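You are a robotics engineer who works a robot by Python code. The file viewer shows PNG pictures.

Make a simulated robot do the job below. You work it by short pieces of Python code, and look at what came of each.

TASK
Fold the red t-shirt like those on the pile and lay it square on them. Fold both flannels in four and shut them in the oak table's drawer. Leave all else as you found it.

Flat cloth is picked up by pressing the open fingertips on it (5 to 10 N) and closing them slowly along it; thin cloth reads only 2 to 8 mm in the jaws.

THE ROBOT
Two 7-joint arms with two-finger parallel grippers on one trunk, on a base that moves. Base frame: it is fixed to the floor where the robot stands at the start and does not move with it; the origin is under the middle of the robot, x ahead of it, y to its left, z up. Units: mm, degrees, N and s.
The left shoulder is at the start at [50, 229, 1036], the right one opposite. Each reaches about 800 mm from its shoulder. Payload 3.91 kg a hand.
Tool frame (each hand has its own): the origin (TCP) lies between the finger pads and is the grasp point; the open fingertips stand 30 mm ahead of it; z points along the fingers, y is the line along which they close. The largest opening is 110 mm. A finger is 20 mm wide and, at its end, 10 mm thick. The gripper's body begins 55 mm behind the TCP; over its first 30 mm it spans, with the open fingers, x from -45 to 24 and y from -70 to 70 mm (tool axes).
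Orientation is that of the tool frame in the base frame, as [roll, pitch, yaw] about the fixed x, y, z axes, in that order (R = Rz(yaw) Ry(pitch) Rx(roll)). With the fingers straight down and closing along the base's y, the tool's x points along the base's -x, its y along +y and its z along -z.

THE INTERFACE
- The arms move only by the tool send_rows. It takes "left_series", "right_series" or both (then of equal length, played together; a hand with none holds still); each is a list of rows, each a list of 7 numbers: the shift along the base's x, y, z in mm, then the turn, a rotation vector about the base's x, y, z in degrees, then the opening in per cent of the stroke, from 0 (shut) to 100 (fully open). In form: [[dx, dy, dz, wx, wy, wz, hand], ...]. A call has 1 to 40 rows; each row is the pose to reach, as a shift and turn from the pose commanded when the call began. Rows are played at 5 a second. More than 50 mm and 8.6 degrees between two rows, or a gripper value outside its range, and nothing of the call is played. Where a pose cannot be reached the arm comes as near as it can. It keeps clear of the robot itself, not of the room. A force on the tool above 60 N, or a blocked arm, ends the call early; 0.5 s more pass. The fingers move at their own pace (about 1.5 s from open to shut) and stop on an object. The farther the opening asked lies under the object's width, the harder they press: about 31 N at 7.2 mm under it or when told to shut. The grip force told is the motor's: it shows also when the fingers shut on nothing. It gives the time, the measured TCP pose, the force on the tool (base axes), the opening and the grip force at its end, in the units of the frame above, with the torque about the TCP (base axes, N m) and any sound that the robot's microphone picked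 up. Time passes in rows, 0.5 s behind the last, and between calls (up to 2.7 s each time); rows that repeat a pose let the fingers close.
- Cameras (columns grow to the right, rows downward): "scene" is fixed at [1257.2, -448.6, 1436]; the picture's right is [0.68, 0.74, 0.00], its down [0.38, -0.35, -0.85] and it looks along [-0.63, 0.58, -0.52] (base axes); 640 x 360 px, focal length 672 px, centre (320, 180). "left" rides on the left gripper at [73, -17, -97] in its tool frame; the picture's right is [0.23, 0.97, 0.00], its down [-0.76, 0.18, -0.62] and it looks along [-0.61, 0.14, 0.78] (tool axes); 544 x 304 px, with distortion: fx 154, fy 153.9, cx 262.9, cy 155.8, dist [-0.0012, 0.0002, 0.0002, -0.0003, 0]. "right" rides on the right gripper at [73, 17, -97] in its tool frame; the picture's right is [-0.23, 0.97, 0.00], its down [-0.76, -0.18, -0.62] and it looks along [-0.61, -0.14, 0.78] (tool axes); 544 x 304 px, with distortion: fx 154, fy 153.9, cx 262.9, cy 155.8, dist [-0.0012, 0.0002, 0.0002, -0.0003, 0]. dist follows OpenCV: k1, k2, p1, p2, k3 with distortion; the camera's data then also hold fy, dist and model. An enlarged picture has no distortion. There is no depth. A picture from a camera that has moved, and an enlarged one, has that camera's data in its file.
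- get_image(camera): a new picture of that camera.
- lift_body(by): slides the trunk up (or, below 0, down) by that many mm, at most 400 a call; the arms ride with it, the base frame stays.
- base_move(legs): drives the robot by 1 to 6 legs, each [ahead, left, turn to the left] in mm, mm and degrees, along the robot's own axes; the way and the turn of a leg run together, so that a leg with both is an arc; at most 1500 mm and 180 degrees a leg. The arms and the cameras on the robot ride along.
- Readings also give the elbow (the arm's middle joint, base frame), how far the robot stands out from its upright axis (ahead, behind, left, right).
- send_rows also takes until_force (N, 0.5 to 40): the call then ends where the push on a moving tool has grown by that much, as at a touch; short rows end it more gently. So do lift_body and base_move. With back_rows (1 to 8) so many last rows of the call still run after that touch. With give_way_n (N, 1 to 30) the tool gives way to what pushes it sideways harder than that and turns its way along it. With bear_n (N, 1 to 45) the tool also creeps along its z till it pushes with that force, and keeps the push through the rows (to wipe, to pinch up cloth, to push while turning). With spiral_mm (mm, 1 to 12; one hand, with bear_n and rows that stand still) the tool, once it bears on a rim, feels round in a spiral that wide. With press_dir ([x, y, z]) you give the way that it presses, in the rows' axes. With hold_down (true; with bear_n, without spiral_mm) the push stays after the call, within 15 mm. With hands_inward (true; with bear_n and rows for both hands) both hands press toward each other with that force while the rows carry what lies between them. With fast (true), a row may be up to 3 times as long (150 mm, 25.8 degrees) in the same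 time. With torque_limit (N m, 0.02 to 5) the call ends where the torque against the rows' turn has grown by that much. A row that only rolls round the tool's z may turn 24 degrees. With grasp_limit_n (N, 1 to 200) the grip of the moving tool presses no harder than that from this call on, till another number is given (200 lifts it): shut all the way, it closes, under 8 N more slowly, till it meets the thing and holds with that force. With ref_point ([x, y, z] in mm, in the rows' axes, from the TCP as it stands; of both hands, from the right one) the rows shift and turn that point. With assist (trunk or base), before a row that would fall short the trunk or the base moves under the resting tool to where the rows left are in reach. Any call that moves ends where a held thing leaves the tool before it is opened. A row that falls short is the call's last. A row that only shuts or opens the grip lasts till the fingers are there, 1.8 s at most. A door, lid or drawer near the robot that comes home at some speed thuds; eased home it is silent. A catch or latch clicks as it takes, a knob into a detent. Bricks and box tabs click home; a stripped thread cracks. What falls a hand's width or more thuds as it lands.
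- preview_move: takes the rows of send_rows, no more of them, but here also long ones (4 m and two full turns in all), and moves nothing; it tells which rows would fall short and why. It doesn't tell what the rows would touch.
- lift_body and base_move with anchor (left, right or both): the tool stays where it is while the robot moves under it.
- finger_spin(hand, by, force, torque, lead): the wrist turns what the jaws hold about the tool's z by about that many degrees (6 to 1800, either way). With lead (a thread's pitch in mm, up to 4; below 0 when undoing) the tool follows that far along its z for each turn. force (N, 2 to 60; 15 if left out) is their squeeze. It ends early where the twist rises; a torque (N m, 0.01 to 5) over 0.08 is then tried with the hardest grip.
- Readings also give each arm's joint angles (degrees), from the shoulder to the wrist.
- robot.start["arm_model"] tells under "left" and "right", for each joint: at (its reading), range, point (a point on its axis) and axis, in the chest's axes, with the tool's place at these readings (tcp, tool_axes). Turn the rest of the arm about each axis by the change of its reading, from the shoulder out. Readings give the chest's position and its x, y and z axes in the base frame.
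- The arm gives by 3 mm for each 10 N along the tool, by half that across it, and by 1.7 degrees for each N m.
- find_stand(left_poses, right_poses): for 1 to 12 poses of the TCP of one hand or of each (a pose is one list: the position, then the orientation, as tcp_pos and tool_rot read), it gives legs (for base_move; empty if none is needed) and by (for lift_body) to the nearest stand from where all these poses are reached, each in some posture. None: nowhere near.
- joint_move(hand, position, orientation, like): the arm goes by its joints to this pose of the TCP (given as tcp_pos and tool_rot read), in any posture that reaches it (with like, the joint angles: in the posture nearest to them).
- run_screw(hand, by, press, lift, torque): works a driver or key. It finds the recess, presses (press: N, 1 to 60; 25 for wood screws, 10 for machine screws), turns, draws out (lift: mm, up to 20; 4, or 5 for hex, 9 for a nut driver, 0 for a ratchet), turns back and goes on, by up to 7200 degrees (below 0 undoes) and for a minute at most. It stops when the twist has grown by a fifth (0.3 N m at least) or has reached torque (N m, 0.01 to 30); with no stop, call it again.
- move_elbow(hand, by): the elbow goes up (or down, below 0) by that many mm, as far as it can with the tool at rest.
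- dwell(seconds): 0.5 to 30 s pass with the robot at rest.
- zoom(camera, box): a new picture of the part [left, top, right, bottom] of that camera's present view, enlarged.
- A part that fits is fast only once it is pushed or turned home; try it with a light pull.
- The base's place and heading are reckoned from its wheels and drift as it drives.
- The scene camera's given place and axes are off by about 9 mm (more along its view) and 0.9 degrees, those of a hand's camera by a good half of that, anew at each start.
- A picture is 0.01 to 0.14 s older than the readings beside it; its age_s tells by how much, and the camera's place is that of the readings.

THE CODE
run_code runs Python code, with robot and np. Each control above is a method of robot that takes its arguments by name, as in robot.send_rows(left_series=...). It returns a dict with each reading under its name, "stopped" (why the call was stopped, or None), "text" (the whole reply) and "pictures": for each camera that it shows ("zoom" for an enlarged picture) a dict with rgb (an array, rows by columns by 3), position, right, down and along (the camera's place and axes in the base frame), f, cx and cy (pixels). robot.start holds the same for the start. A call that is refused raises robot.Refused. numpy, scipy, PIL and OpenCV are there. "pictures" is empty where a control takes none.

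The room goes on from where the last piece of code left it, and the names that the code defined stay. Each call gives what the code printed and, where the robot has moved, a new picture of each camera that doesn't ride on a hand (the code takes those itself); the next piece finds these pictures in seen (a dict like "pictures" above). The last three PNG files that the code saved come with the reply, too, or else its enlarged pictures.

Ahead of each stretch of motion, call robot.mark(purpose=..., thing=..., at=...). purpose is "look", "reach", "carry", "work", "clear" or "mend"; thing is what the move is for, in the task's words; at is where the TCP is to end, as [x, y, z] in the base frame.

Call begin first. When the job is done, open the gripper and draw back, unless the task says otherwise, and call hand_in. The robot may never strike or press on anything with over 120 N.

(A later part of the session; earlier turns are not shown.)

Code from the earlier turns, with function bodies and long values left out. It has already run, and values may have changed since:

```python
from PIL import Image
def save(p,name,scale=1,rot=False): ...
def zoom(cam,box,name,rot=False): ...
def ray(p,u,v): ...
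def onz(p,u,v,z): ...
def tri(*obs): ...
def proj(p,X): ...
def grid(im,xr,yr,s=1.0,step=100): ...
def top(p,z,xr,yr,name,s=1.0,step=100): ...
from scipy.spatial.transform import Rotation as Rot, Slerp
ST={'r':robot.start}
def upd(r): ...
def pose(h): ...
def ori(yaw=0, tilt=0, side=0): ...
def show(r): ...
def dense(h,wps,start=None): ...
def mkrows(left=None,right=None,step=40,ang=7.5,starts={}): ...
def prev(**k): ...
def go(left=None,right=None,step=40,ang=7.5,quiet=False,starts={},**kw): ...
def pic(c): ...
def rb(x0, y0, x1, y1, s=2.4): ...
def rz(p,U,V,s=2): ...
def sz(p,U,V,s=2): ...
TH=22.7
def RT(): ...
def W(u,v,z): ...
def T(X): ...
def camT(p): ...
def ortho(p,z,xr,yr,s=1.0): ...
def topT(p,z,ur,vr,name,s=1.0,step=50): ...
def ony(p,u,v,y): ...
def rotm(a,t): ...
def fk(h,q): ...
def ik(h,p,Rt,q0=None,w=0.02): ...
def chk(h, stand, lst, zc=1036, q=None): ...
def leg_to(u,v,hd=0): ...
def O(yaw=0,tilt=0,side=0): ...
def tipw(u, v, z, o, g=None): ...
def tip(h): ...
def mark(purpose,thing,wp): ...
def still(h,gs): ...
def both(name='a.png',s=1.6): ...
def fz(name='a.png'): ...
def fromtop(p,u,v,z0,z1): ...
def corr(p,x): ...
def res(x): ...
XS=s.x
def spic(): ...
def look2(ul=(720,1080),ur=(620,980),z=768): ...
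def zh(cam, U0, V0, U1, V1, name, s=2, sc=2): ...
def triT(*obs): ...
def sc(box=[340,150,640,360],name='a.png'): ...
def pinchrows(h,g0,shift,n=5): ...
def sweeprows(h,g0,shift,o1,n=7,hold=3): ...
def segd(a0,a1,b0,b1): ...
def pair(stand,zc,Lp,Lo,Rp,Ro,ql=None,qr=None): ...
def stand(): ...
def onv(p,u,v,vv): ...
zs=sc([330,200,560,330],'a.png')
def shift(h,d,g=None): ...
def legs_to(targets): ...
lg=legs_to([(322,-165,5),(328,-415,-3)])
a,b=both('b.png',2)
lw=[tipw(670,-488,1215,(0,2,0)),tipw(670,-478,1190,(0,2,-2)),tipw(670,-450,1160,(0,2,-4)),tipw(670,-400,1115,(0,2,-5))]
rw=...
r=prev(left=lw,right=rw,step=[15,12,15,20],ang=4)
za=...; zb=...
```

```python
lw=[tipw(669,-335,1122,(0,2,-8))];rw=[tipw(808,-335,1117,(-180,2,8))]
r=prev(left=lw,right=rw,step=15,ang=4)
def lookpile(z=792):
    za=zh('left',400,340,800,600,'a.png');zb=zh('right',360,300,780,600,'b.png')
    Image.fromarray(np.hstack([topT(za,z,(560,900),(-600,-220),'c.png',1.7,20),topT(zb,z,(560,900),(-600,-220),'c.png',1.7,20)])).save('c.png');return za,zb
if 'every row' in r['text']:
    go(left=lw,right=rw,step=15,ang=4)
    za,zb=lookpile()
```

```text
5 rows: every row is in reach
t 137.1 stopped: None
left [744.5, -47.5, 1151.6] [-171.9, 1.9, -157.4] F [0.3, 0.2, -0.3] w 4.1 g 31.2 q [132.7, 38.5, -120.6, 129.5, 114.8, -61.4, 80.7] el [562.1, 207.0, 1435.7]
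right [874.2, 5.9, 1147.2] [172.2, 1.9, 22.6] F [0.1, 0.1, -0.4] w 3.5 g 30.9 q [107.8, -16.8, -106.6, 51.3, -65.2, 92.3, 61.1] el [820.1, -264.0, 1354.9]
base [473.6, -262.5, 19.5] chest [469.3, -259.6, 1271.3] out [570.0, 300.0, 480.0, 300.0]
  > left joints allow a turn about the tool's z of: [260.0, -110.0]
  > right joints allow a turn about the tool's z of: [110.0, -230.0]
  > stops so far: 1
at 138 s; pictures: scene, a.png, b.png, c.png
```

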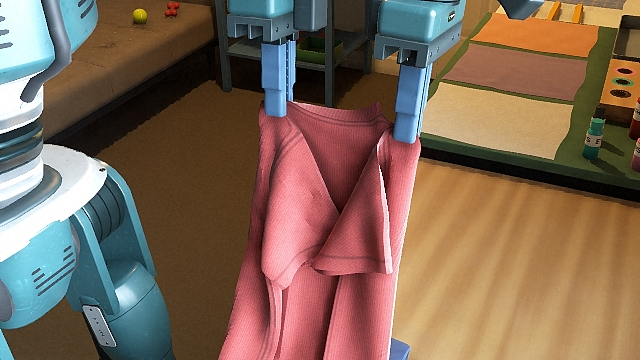

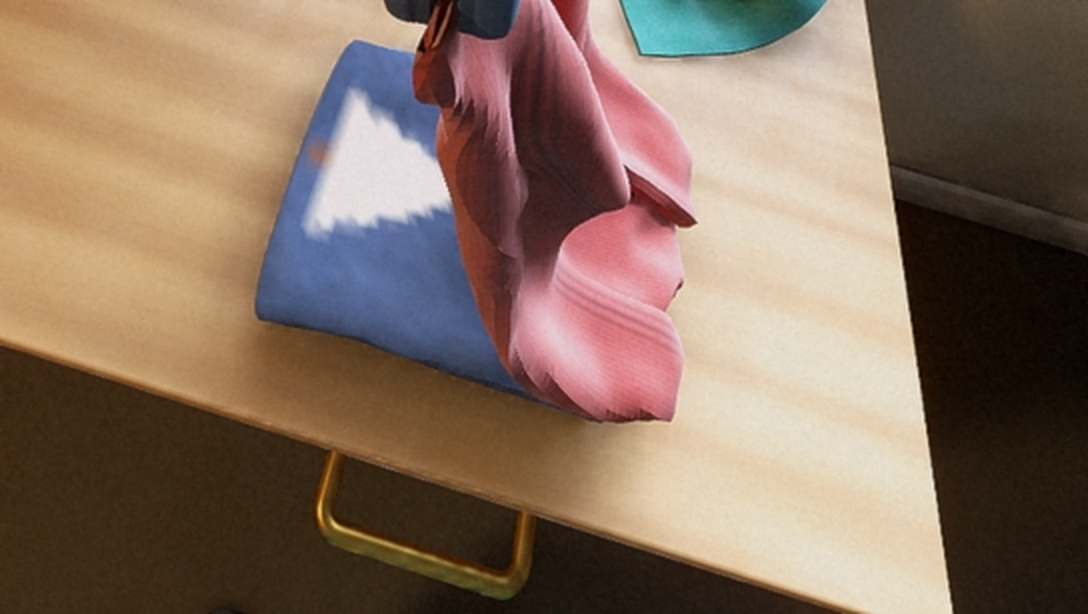

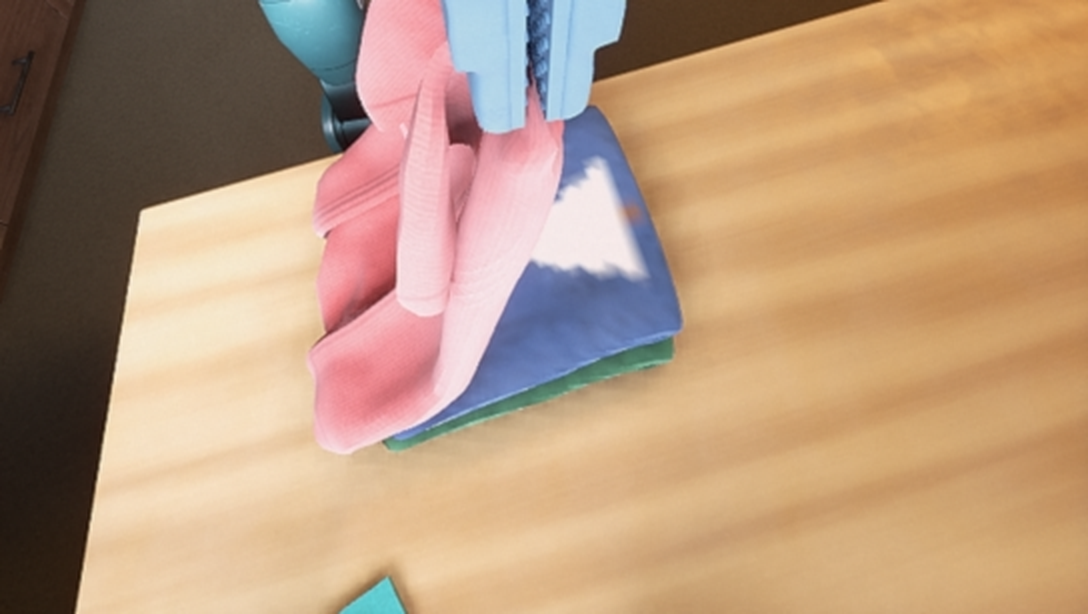

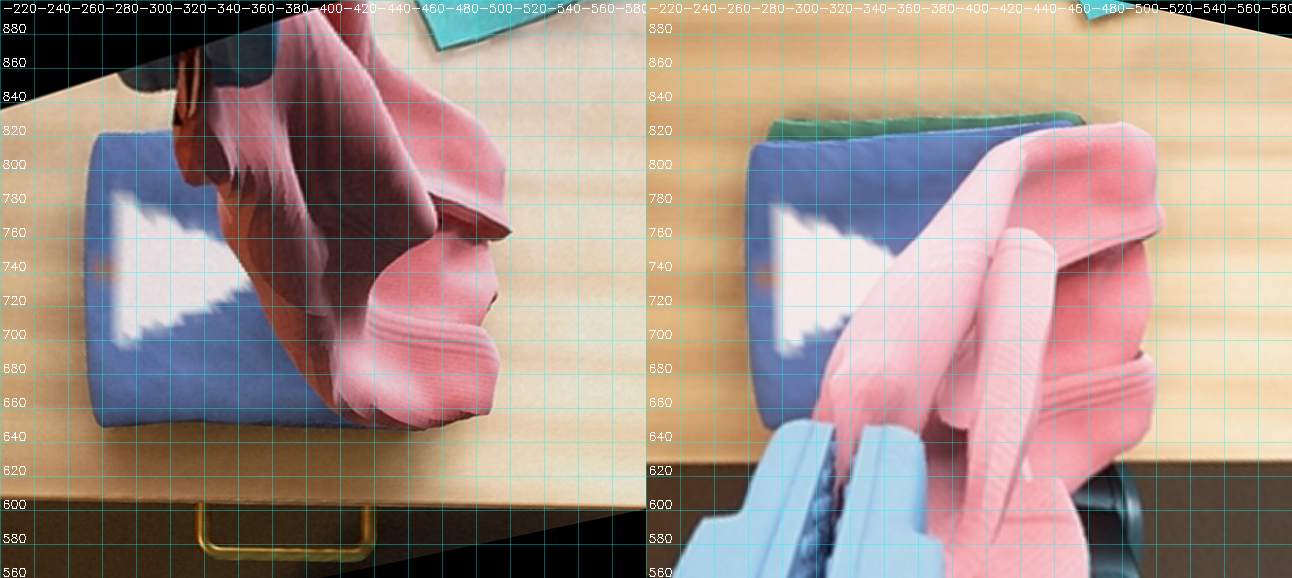

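```python
print('trunk',triT(rz(za,318,153),rz(zb,632,213)))
print('far flap corner',triT(rz(za,697,223),rz(zb,307,357)))
print('near flap corner',triT(rz(za,668,312),rz(zb,322,237)))
print('teal corner',triT(rz(za,640,55),rz(zb,388,577)))
za2=zh('left',580,400,690,530,'a.png');zb2=zh('right',440,370,560,530,'b.png')
```

```text
trunk (array([ 739., -286.,  798.]), [4.5, 4.5])
far flap corner (array([ 767., -527.,  784.]), [2.1, 2.1])
near flap corner (array([ 703., -499.,  816.]), [4.3, 4.3])
teal corner (array([ 889., -489.,  762.]), [1.5, 1.5])
at 138 s; pictures: a.png, b.png
```

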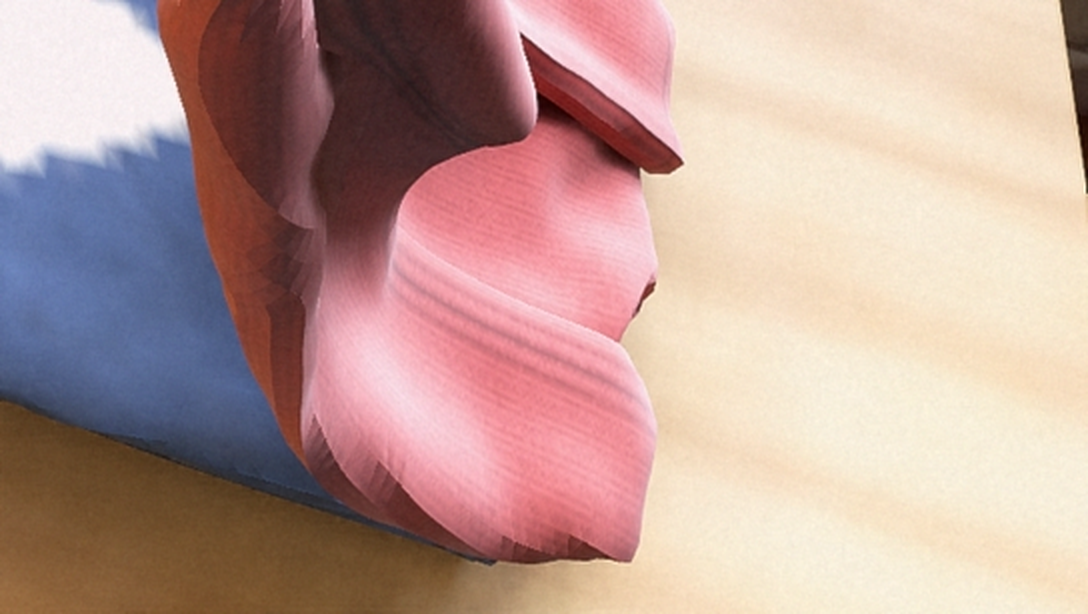

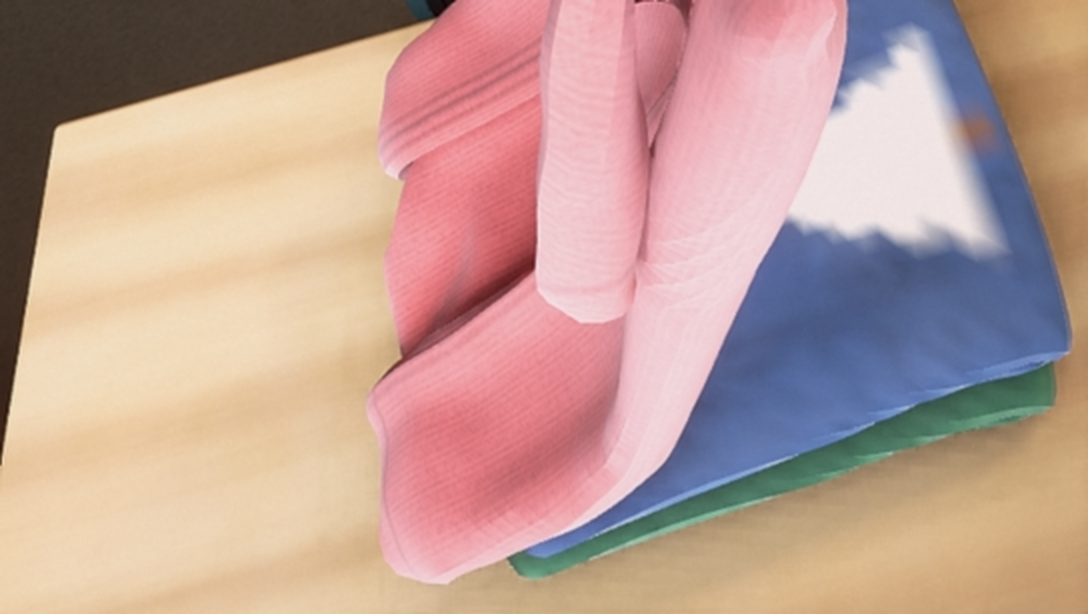

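```python
lw=[tipw(669,-325,1150,(0,2,-4)),tipw(669,-305,1148,(0,2,-1))];rw=[tipw(808,-325,1143,(-180,2,4)),tipw(808,-305,1140,(-180,2,1))]
r=prev(left=lw,right=rw,step=10,ang=4)
if 'every row' in r['text']:
    go(left=lw,right=rw,step=10,ang=4)
    za,zb=lookpile()
```

```text
5 rows: every row is in reach
t 139.5 stopped: None
left [733.3, -22.7, 1178.4] [-178.9, 2.0, -157.2] F [0.3, 0.0, -0.6] w 4.1 g 31.5 q [136.9, 39.5, -119.4, 128.3, 118.6, -71.3, 78.6] el [546.9, 206.0, 1446.9]
right [863.8, 32.2, 1170.0] [178.5, 2.2, 23.0] F [0.2, 0.1, -0.2] w 3.5 g 30.7 q [108.3, -18.7, -102.8, 46.6, -63.5, 91.3, 59.6] el [812.1, -255.9, 1357.1]
base [473.5, -262.5, 19.5] chest [469.1, -259.4, 1271.3] out [570.0, 300.0, 480.0, 300.0]
  > left joints allow a turn about the tool's z of: [260.0, -110.0]
  > right joints allow a turn about the tool's z of: [110.0, -230.0]
  > stops so far: 1
at 140 s; pictures: scene, a.png, b.png, c.png
```

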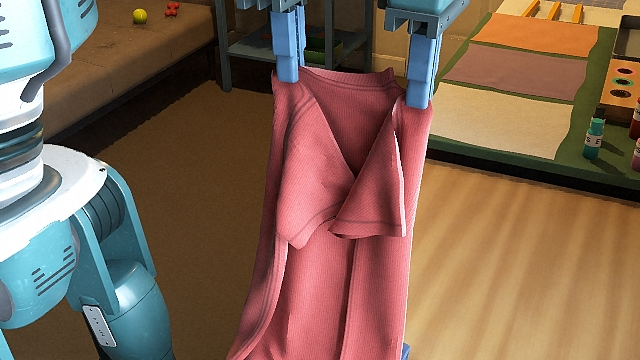

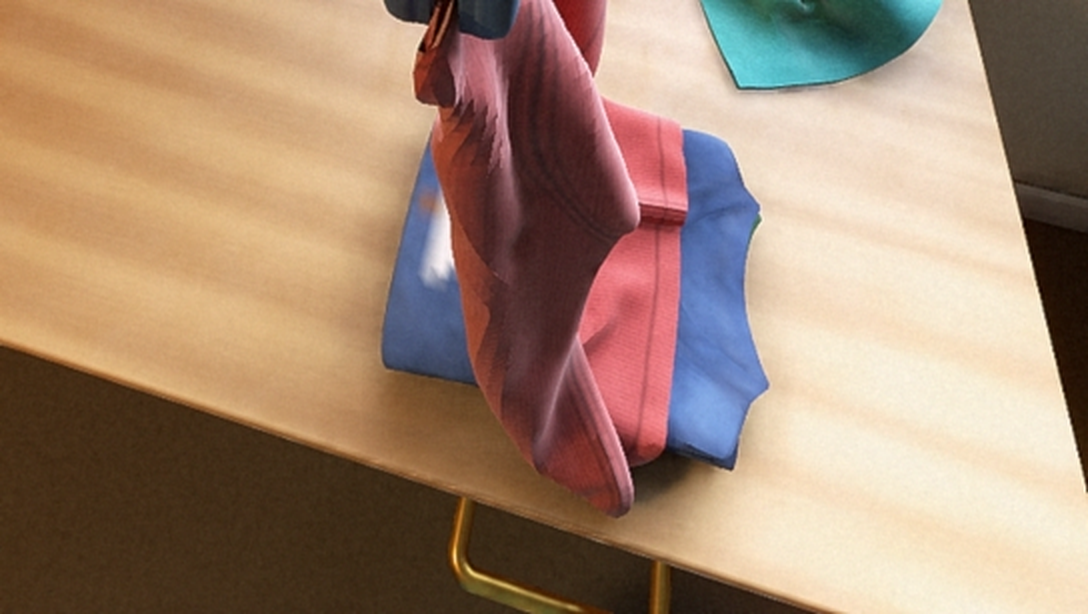

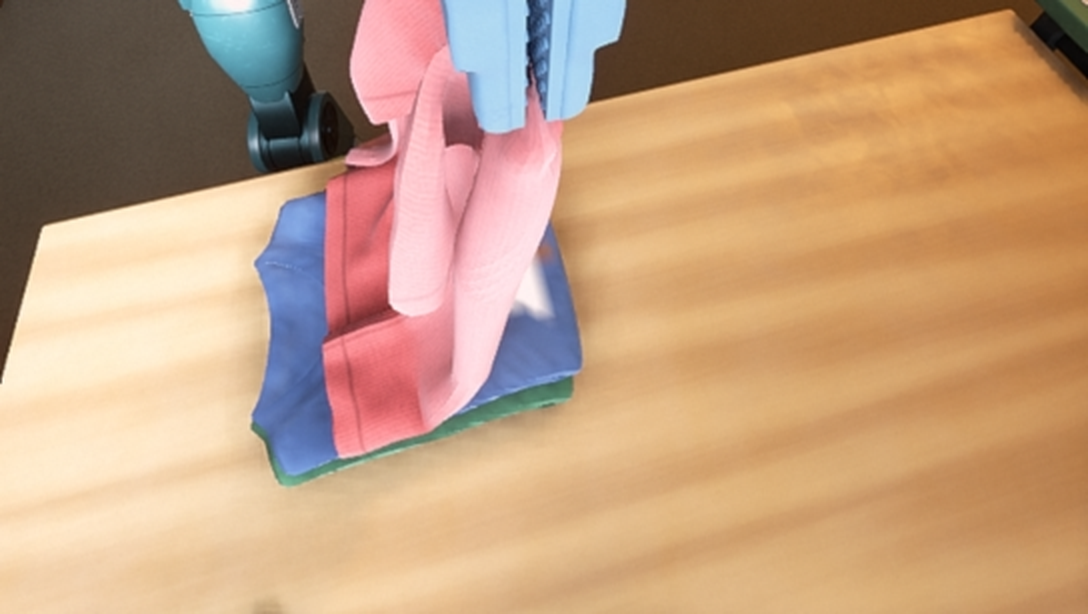

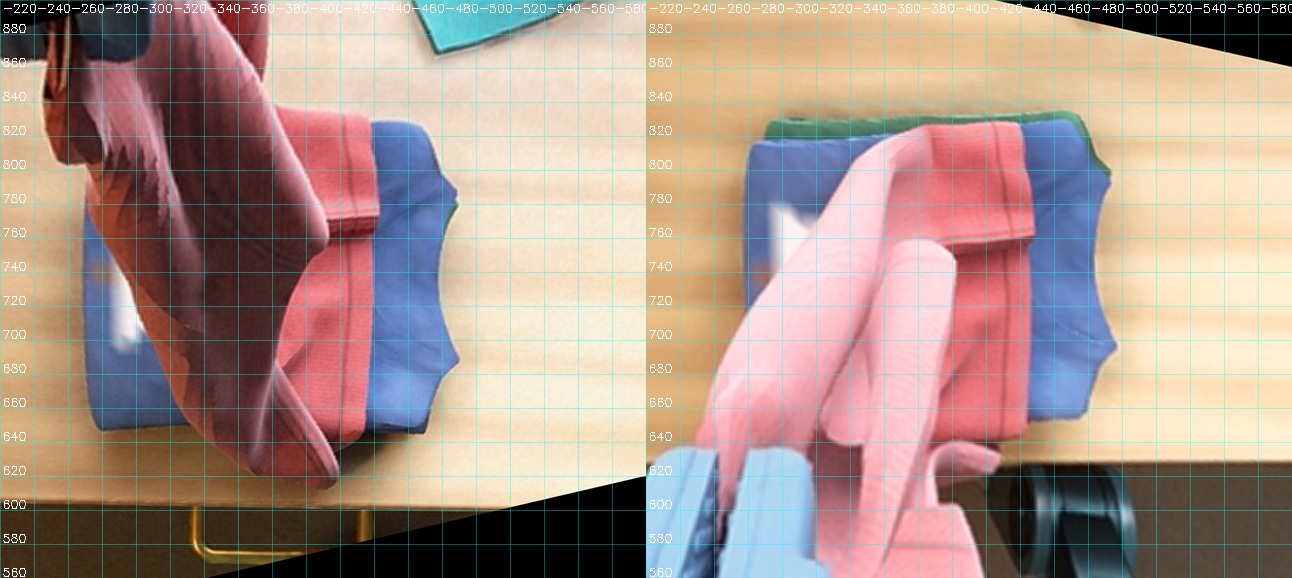

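```python
lw=[tipw(669,-350,1178,(0,2,0)),tipw(669,-400,1205,(0,2,0)),tipw(669,-445,1213,(0,2,0))];rw=[tipw(808,-350,1173,(-180,2,0)),tipw(808,-400,1200,(-180,2,0)),tipw(808,-445,1208,(-180,2,0))]
r=prev(left=lw,right=rw,step=14,ang=4)
if 'every row' in r['text']:
    mark('mend','red t-shirt',lw[-1])
    go(left=lw,right=rw,step=14,ang=4)
    za,zb=lookpile()
```

```text
14 rows: every row is in reach
t 144.3 stopped: None
left [788.2, -153.4, 1242.4] [-179.7, 1.9, -157.5] F [0.2, 0.2, -1.0] w 4.1 g 30.9 q [136.6, 13.3, -107.2, 106.0, 131.5, -75.8, 83.5] el [624.0, 94.9, 1490.0]
right [918.1, -98.6, 1238.1] [-179.7, 1.8, 22.4] F [0.6, 0.3, -0.5] w 3.5 g 31.5 q [117.0, 8.5, -101.0, 72.8, -60.9, 92.6, 59.4] el [863.0, -391.1, 1409.0]
base [473.5, -262.5, 19.5] chest [469.1, -259.4, 1271.4] out [580.0, 300.0, 340.0, 320.0]
  > left joints allow a turn about the tool's z of: [270.0, -110.0]
  > right joints allow a turn about the tool's z of: [140.0, -230.0]
  > stops so far: 1
at 145 s; pictures: scene, a.png, b.png, c.png
```

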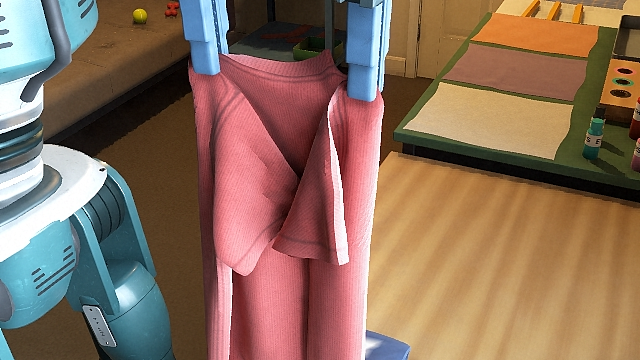

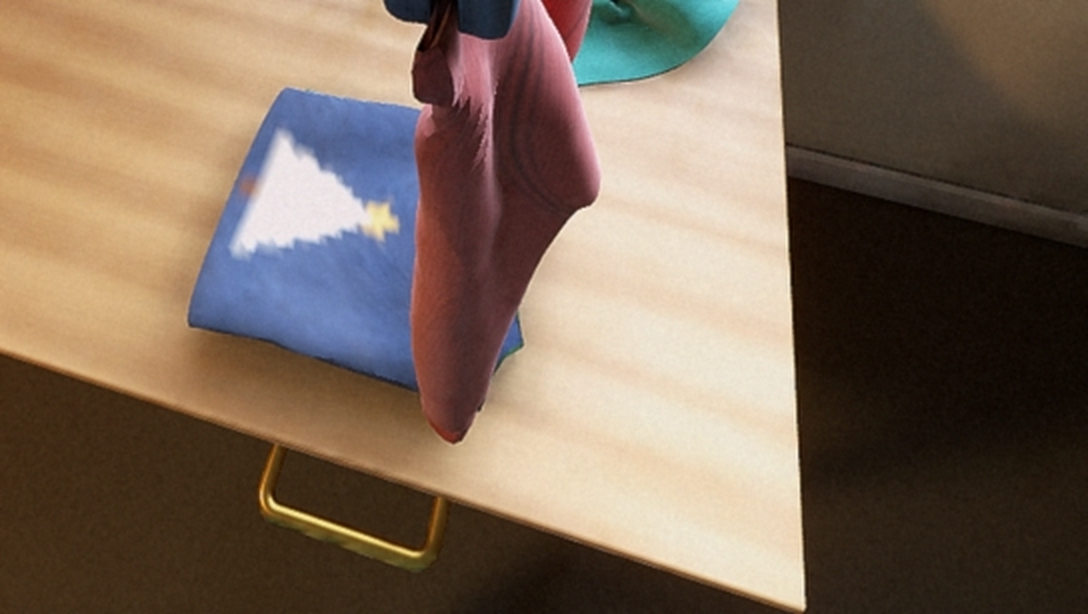

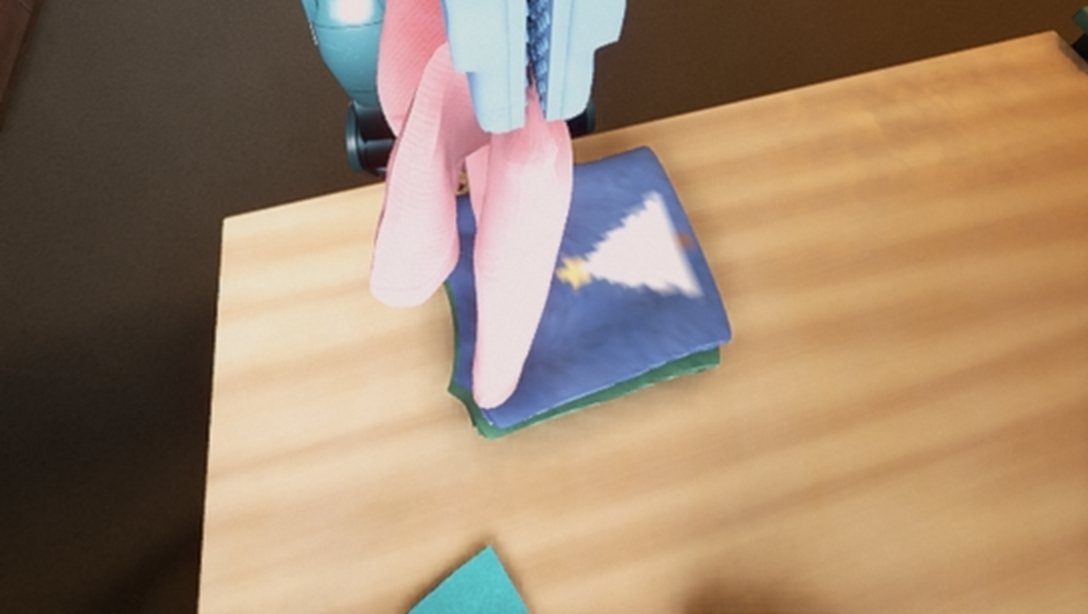

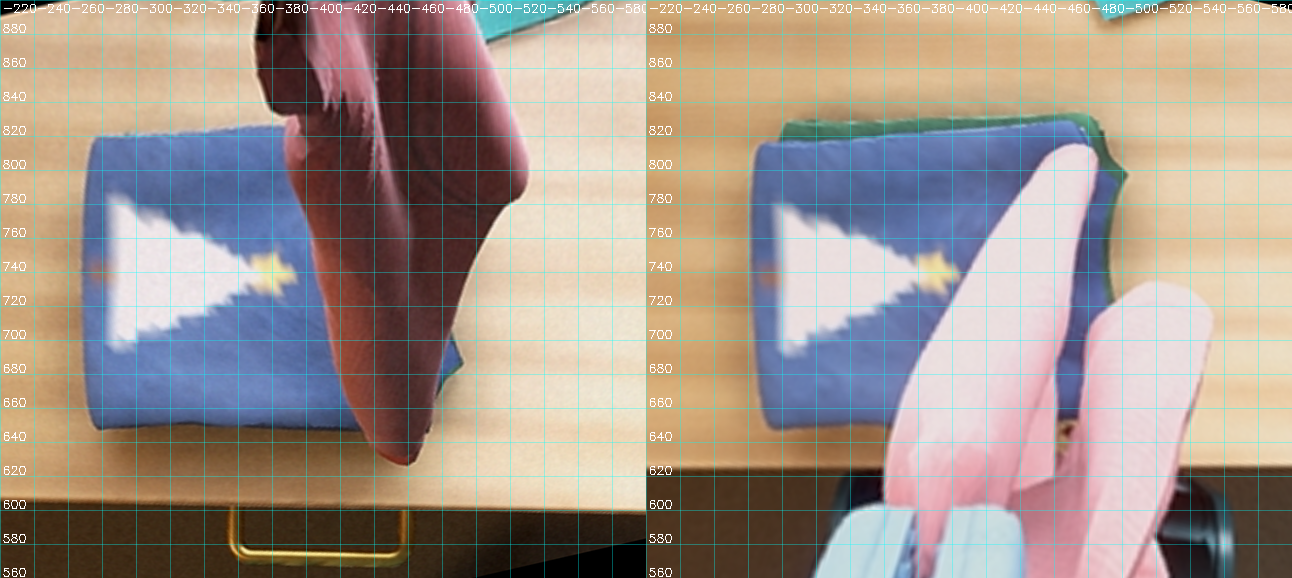

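```python
lw=[tipw(682,-455,1205,(0,2,0)),tipw(682,-447,1188,(0,2,0)),tipw(676,-425,1170,(0,2,-2)),tipw(668,-395,1145,(0,2,-3))]
rw=[tipw(821,-455,1200,(-180,2,0)),tipw(821,-447,1183,(-180,2,0)),tipw(815,-425,1165,(-180,2,2)),tipw(807,-395,1140,(-180,2,3))]
r=prev(left=lw,right=rw,step=9,ang=4)
if 'every row' in r['text']:
    mark('carry','red t-shirt',lw[-1])
    go(left=lw,right=rw,step=9,ang=4)
    za,zb=lookpile()
```

```text
15 rows: every row is in reach
t 150.2 stopped: None
left [766.9, -105.1, 1175.8] [-177.0, 2.1, -157.2] F [0.3, 0.3, -0.3] w 4.1 g 31.2 q [134.5, 22.5, -115.7, 120.4, 122.6, -64.1, 85.3] el [609.0, 141.2, 1471.0]
right [897.4, -50.9, 1169.7] [177.2, 2.3, 22.7] F [-0.1, 0.1, -0.3] w 3.5 g 31.0 q [110.9, -1.4, -104.2, 68.2, -64.4, 88.5, 62.5] el [857.9, -336.0, 1377.0]
base [473.5, -262.5, 19.5] chest [469.2, -259.5, 1271.2] out [580.0, 300.0, 390.0, 300.0]
  > left joints allow a turn about the tool's z of: [270.0, -120.0]
  > right joints allow a turn about the tool's z of: [130.0, -230.0]
  > stops so far: 1
at 151 s; pictures: scene, a.png, b.png, c.png
```

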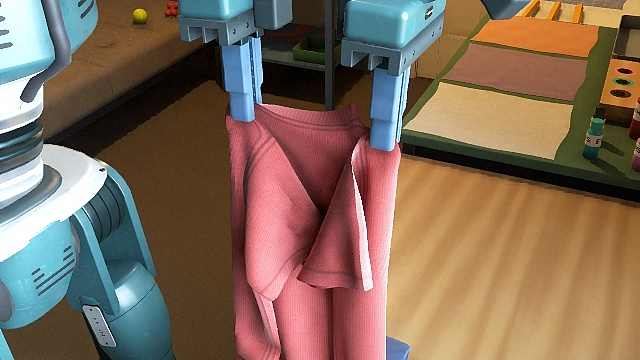

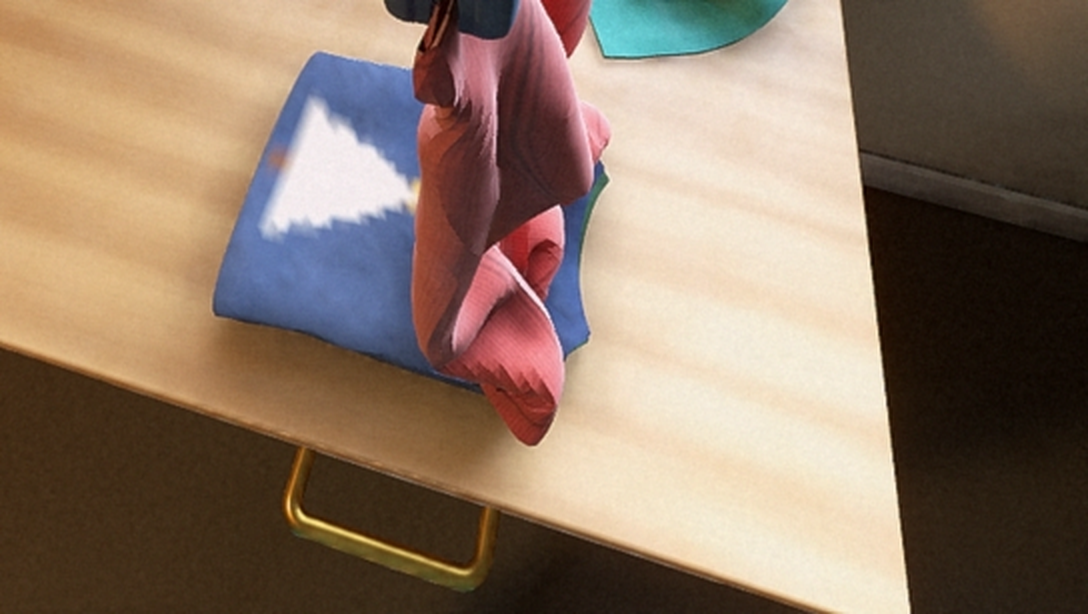

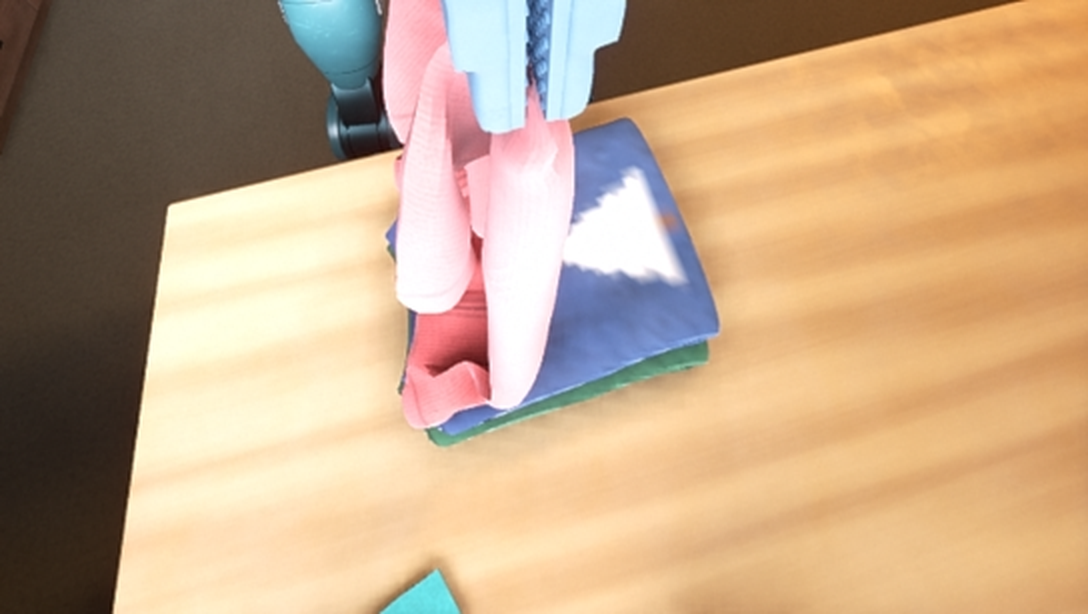

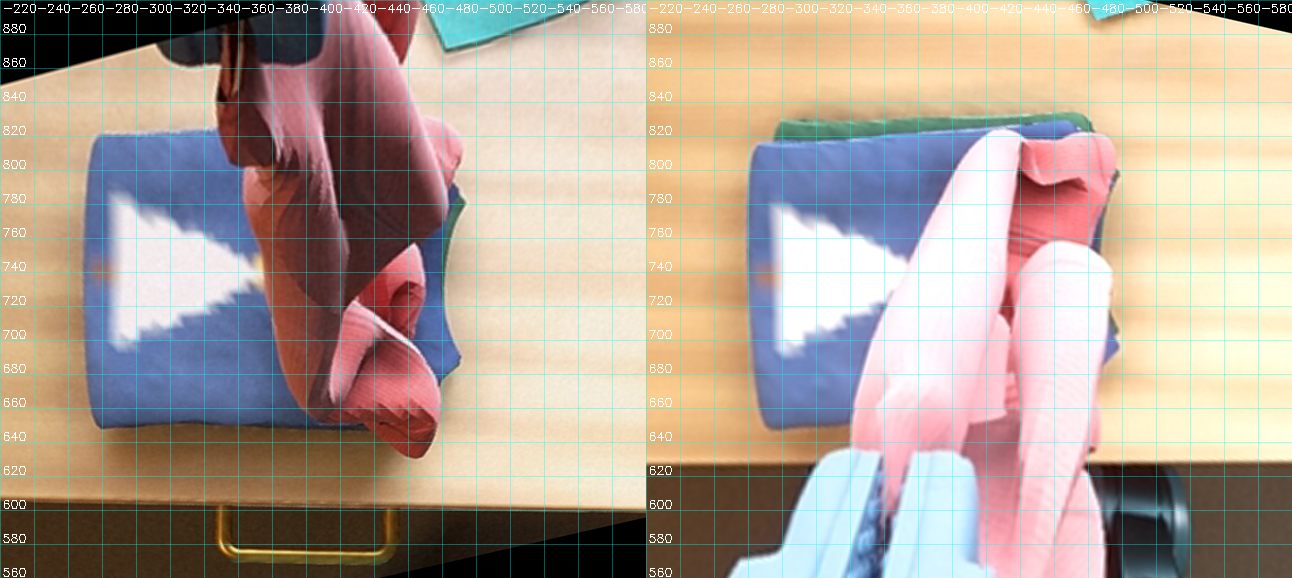

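```python
lw=[tipw(668,-335,1112,(0,2,-2)),tipw(668,-295,1062,(0,2,2))]
rw=[tipw(807,-335,1107,(-180,2,2)),tipw(807,-295,1057,(-180,2,-2))]
r=prev(left=lw,right=rw,step=14,ang=4)
if 'every row' in r['text']:
    go(left=lw,right=rw,step=14,ang=4)
    za,zb=lookpile()
```

```text
10 rows: every row is in reach
t 154.0 stopped: None
left [729.6, -16.1, 1091.2] [177.8, 2.1, -157.3] F [0.1, -0.1, -0.4] w 4.1 g 30.7 q [126.8, 35.8, -126.7, 131.7, 102.7, -64.0, 86.8] el [586.9, 204.0, 1417.9]
right [858.9, 38.5, 1087.5] [-178.4, 1.7, 23.0] F [0.0, 0.4, -0.1] w 3.5 g 31.1 q [100.3, -17.2, -106.5, 52.3, -67.7, 80.4, 62.6] el [826.2, -259.0, 1317.9]
base [473.5, -262.5, 19.5] chest [469.0, -259.3, 1271.0] out [570.0, 300.0, 470.0, 300.0]
  > left joints allow a turn about the tool's z of: [260.0, -90.0]
  > right joints allow a turn about the tool's z of: [110.0, -230.0]
  > stops so far: 1
at 155 s; pictures: scene, a.png, b.png, c.png
```

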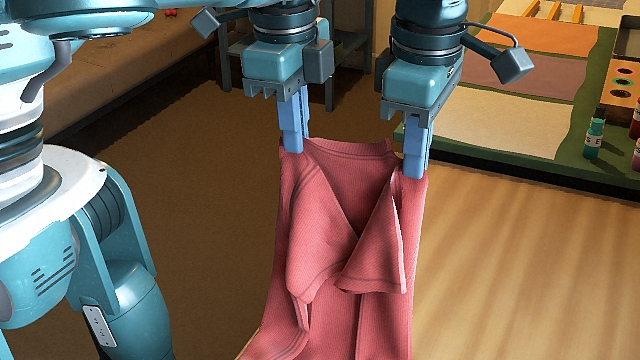

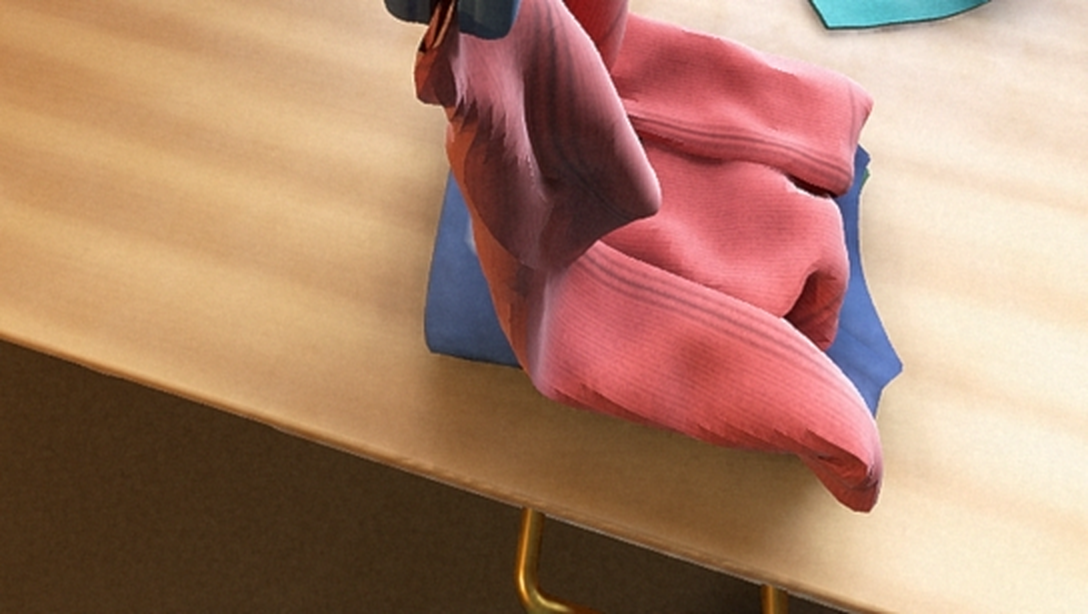

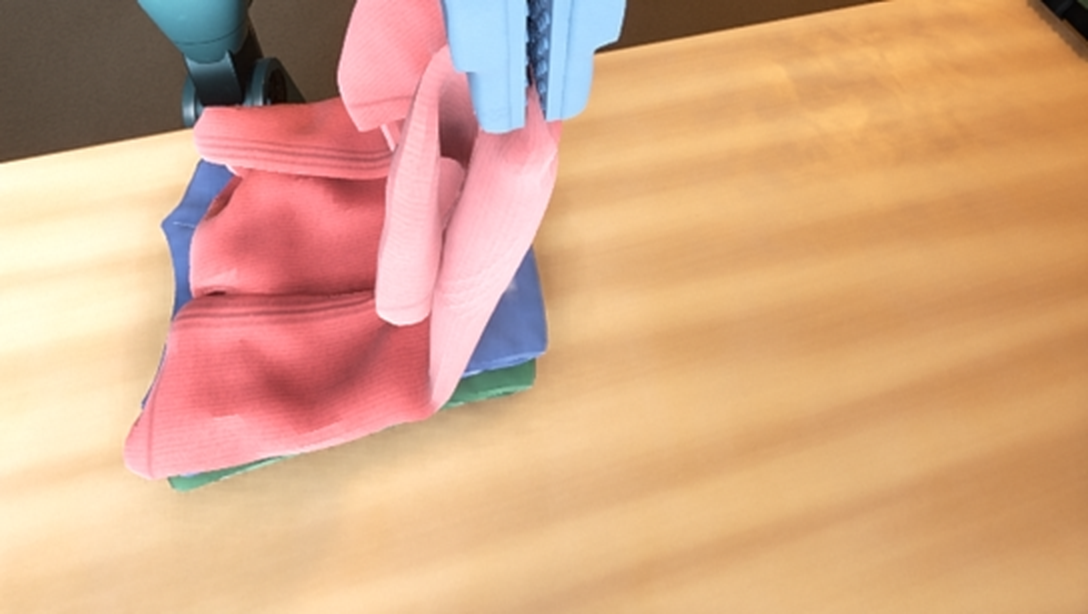

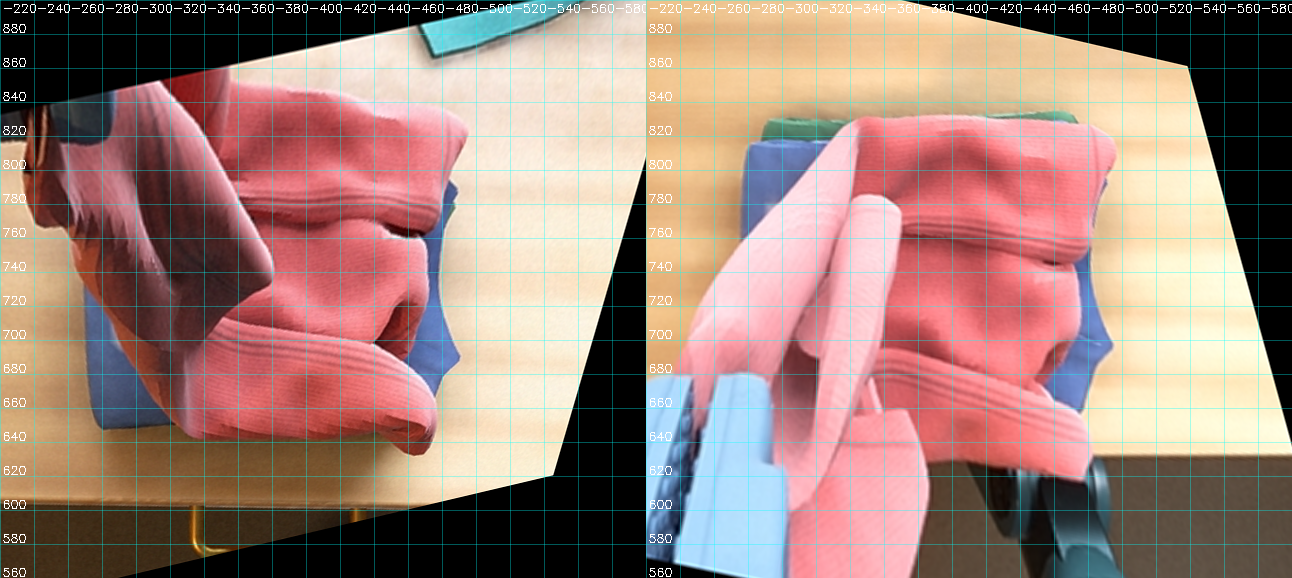

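```python
def both_wp(v,z,t,du=0): return tipw(668+du,v,z,(0,2,t)),tipw(807+du,v,z-5,(-180,2,-t))
P=[both_wp(-280,1015,6),both_wp(-310,990,13),both_wp(-370,952,22),both_wp(-420,900,30)]
lw=[p[0] for p in P];rw=[p[1] for p in P]
r=prev(left=lw,right=rw,step=20,ang=4)
if 'every row' in r['text']:
    mark('work','red t-shirt',lw[-1])
    go(left=lw,right=rw,step=20,ang=4)
    a,b=both('b.png',2);zs=sc([180,200,460,360])
    Image.fromarray(np.hstack([topT(a,805,(560,900),(-600,-220),'c.png',1.7,20),topT(b,805,(560,900),(-600,-220),'c.png',1.7,20)])).save('c.png')
```

```text
14 rows: every row is in reach
t 157.9 stopped: None
left [783.1, -143.7, 926.7] [150.1, 2.0, -157.2] F [-0.3, -0.3, -0.5] w 4.1 g 30.5 q [89.3, -9.9, -123.7, 88.6, 94.4, -86.0, 101.1] el [748.3, 7.8, 1257.1]
right [914.2, -89.5, 920.6] [-149.8, 1.9, 22.7] F [-0.1, 0.1, -0.6] w 3.2 g 30.8 q [78.5, 19.8, -108.2, 78.7, -72.5, 43.5, 44.8] el [895.9, -444.0, 1207.0]
base [473.5, -262.5, 19.5] chest [468.9, -259.2, 1272.1] out [580.0, 300.0, 300.0, 390.0]
  > left joints allow a turn about the tool's z of: [270.0, -70.0]
  > right joints allow a turn about the tool's z of: [160.0, -220.0]
  > stops so far: 1
at 158 s; pictures: scene, b.png, a.png, c.png
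```

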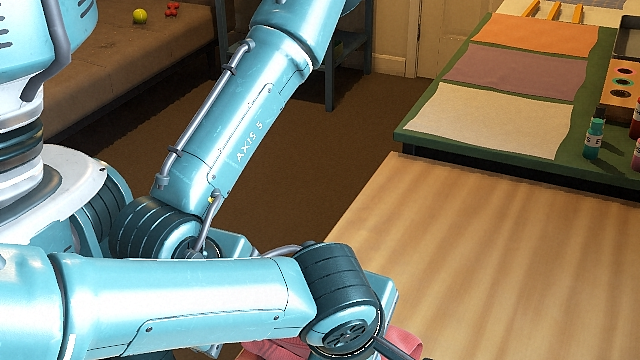

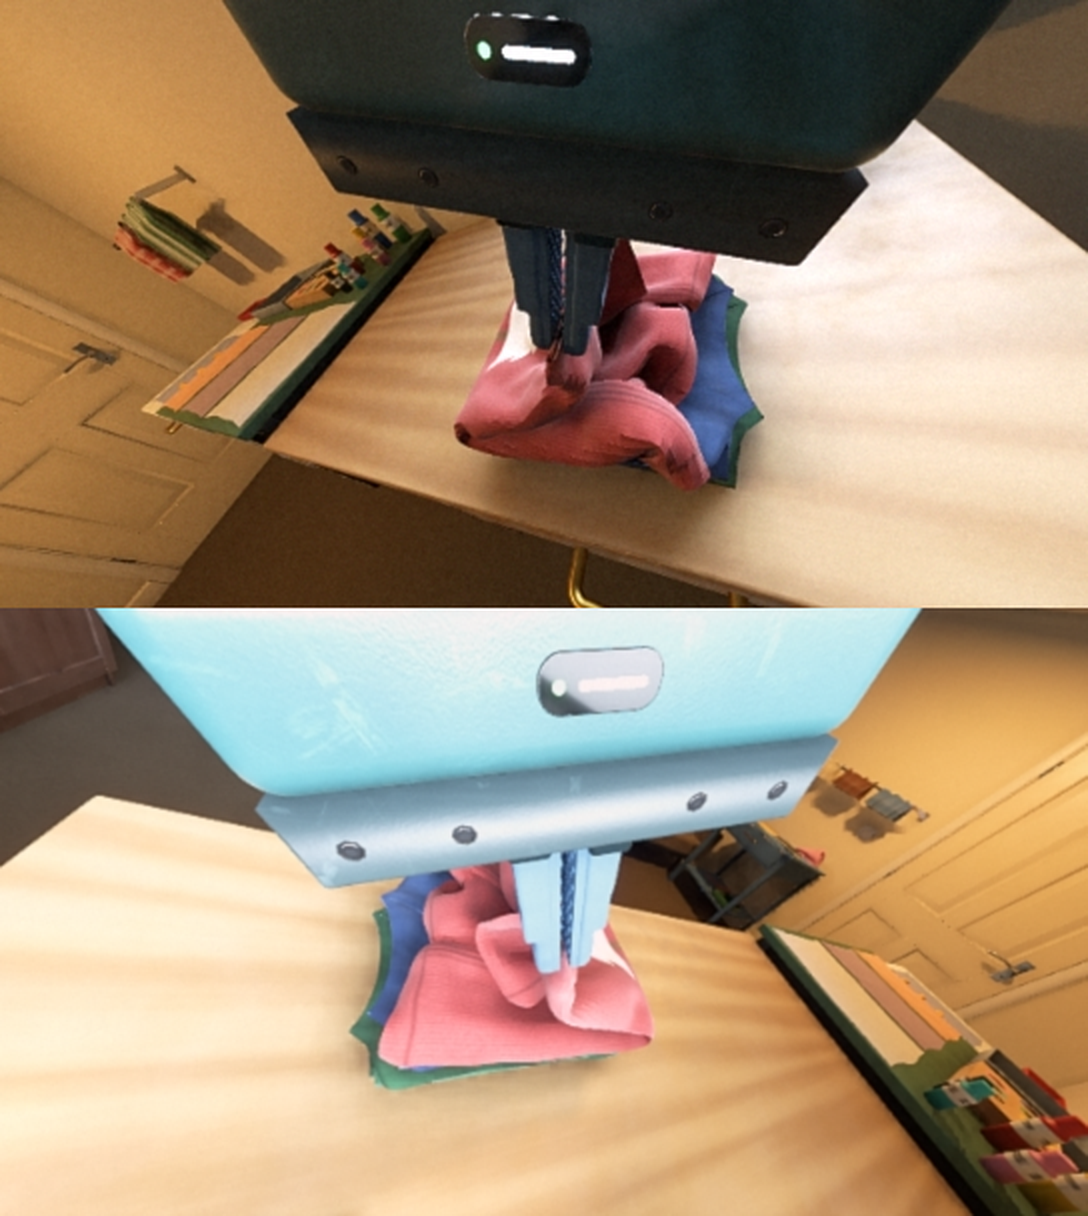

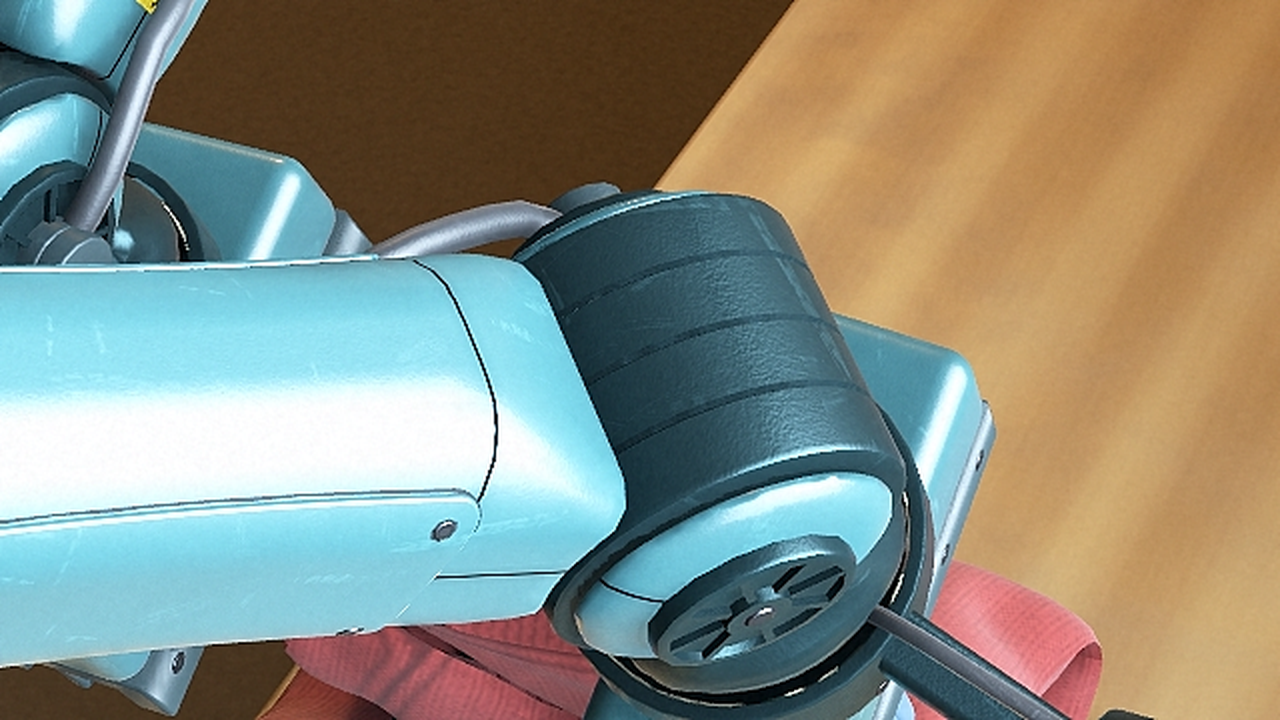

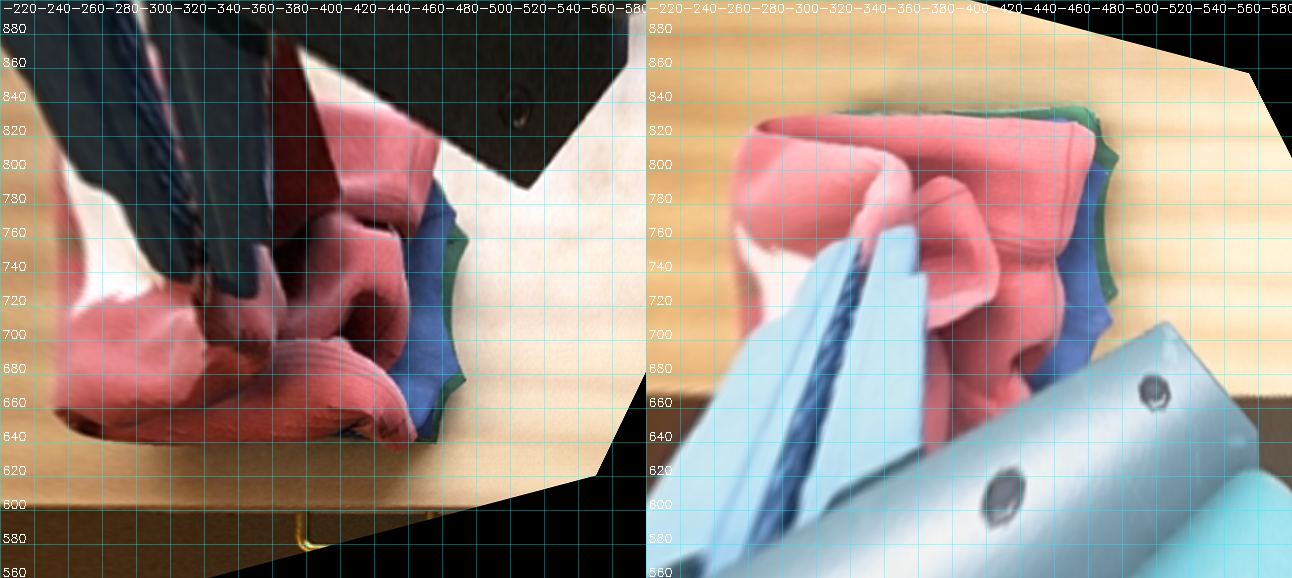

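```python
P=[both_wp(-452,862,35),both_wp(-468,835,38),both_wp(-472,820,38)]
lw=[p[0] for p in P];rw=[p[1] for p in P]
r=prev(left=lw,right=rw,step=15,ang=4)
if 'every row' in r['text']:
    go(left=lw,right=rw,step=15,ang=4)
    a,b=both('b.png',2);zs=sc([180,200,460,360])
    Image.fromarray(np.hstack([topT(a,805,(560,900),(-600,-220),'c.png',1.7,20),topT(b,805,(560,900),(-600,-220),'c.png',1.7,20)])).save('c.png')
```

```text
9 rows: every row is in reach
t 160.8 stopped: None
left [804.9, -195.1, 843.8] [142.1, 1.8, -157.2] F [-0.7, -0.3, 0.8] w 4.1 g 30.9 q [60.5, -21.9, -114.0, 52.2, 70.7, -102.6, 87.8] el [711.1, -70.9, 1126.1]
right [934.0, -140.4, 839.6] [-142.1, 2.0, 22.9] F [-0.7, 0.1, 1.1] w 3.5 g 30.6 q [63.1, 25.4, -100.3, 68.2, -64.2, 41.7, 19.1] el [872.1, -482.0, 1138.0]
base [473.5, -262.5, 19.5] chest [468.6, -259.2, 1271.6] out [590.0, 300.0, 300.0, 410.0]
  > left joints allow a turn about the tool's z of: [20.0, -90.0]
  > right joints allow a turn about the tool's z of: [190.0, -190.0]
  > stops so far: 1
at 162 s; pictures: scene, b.png, a.png, c.png
```

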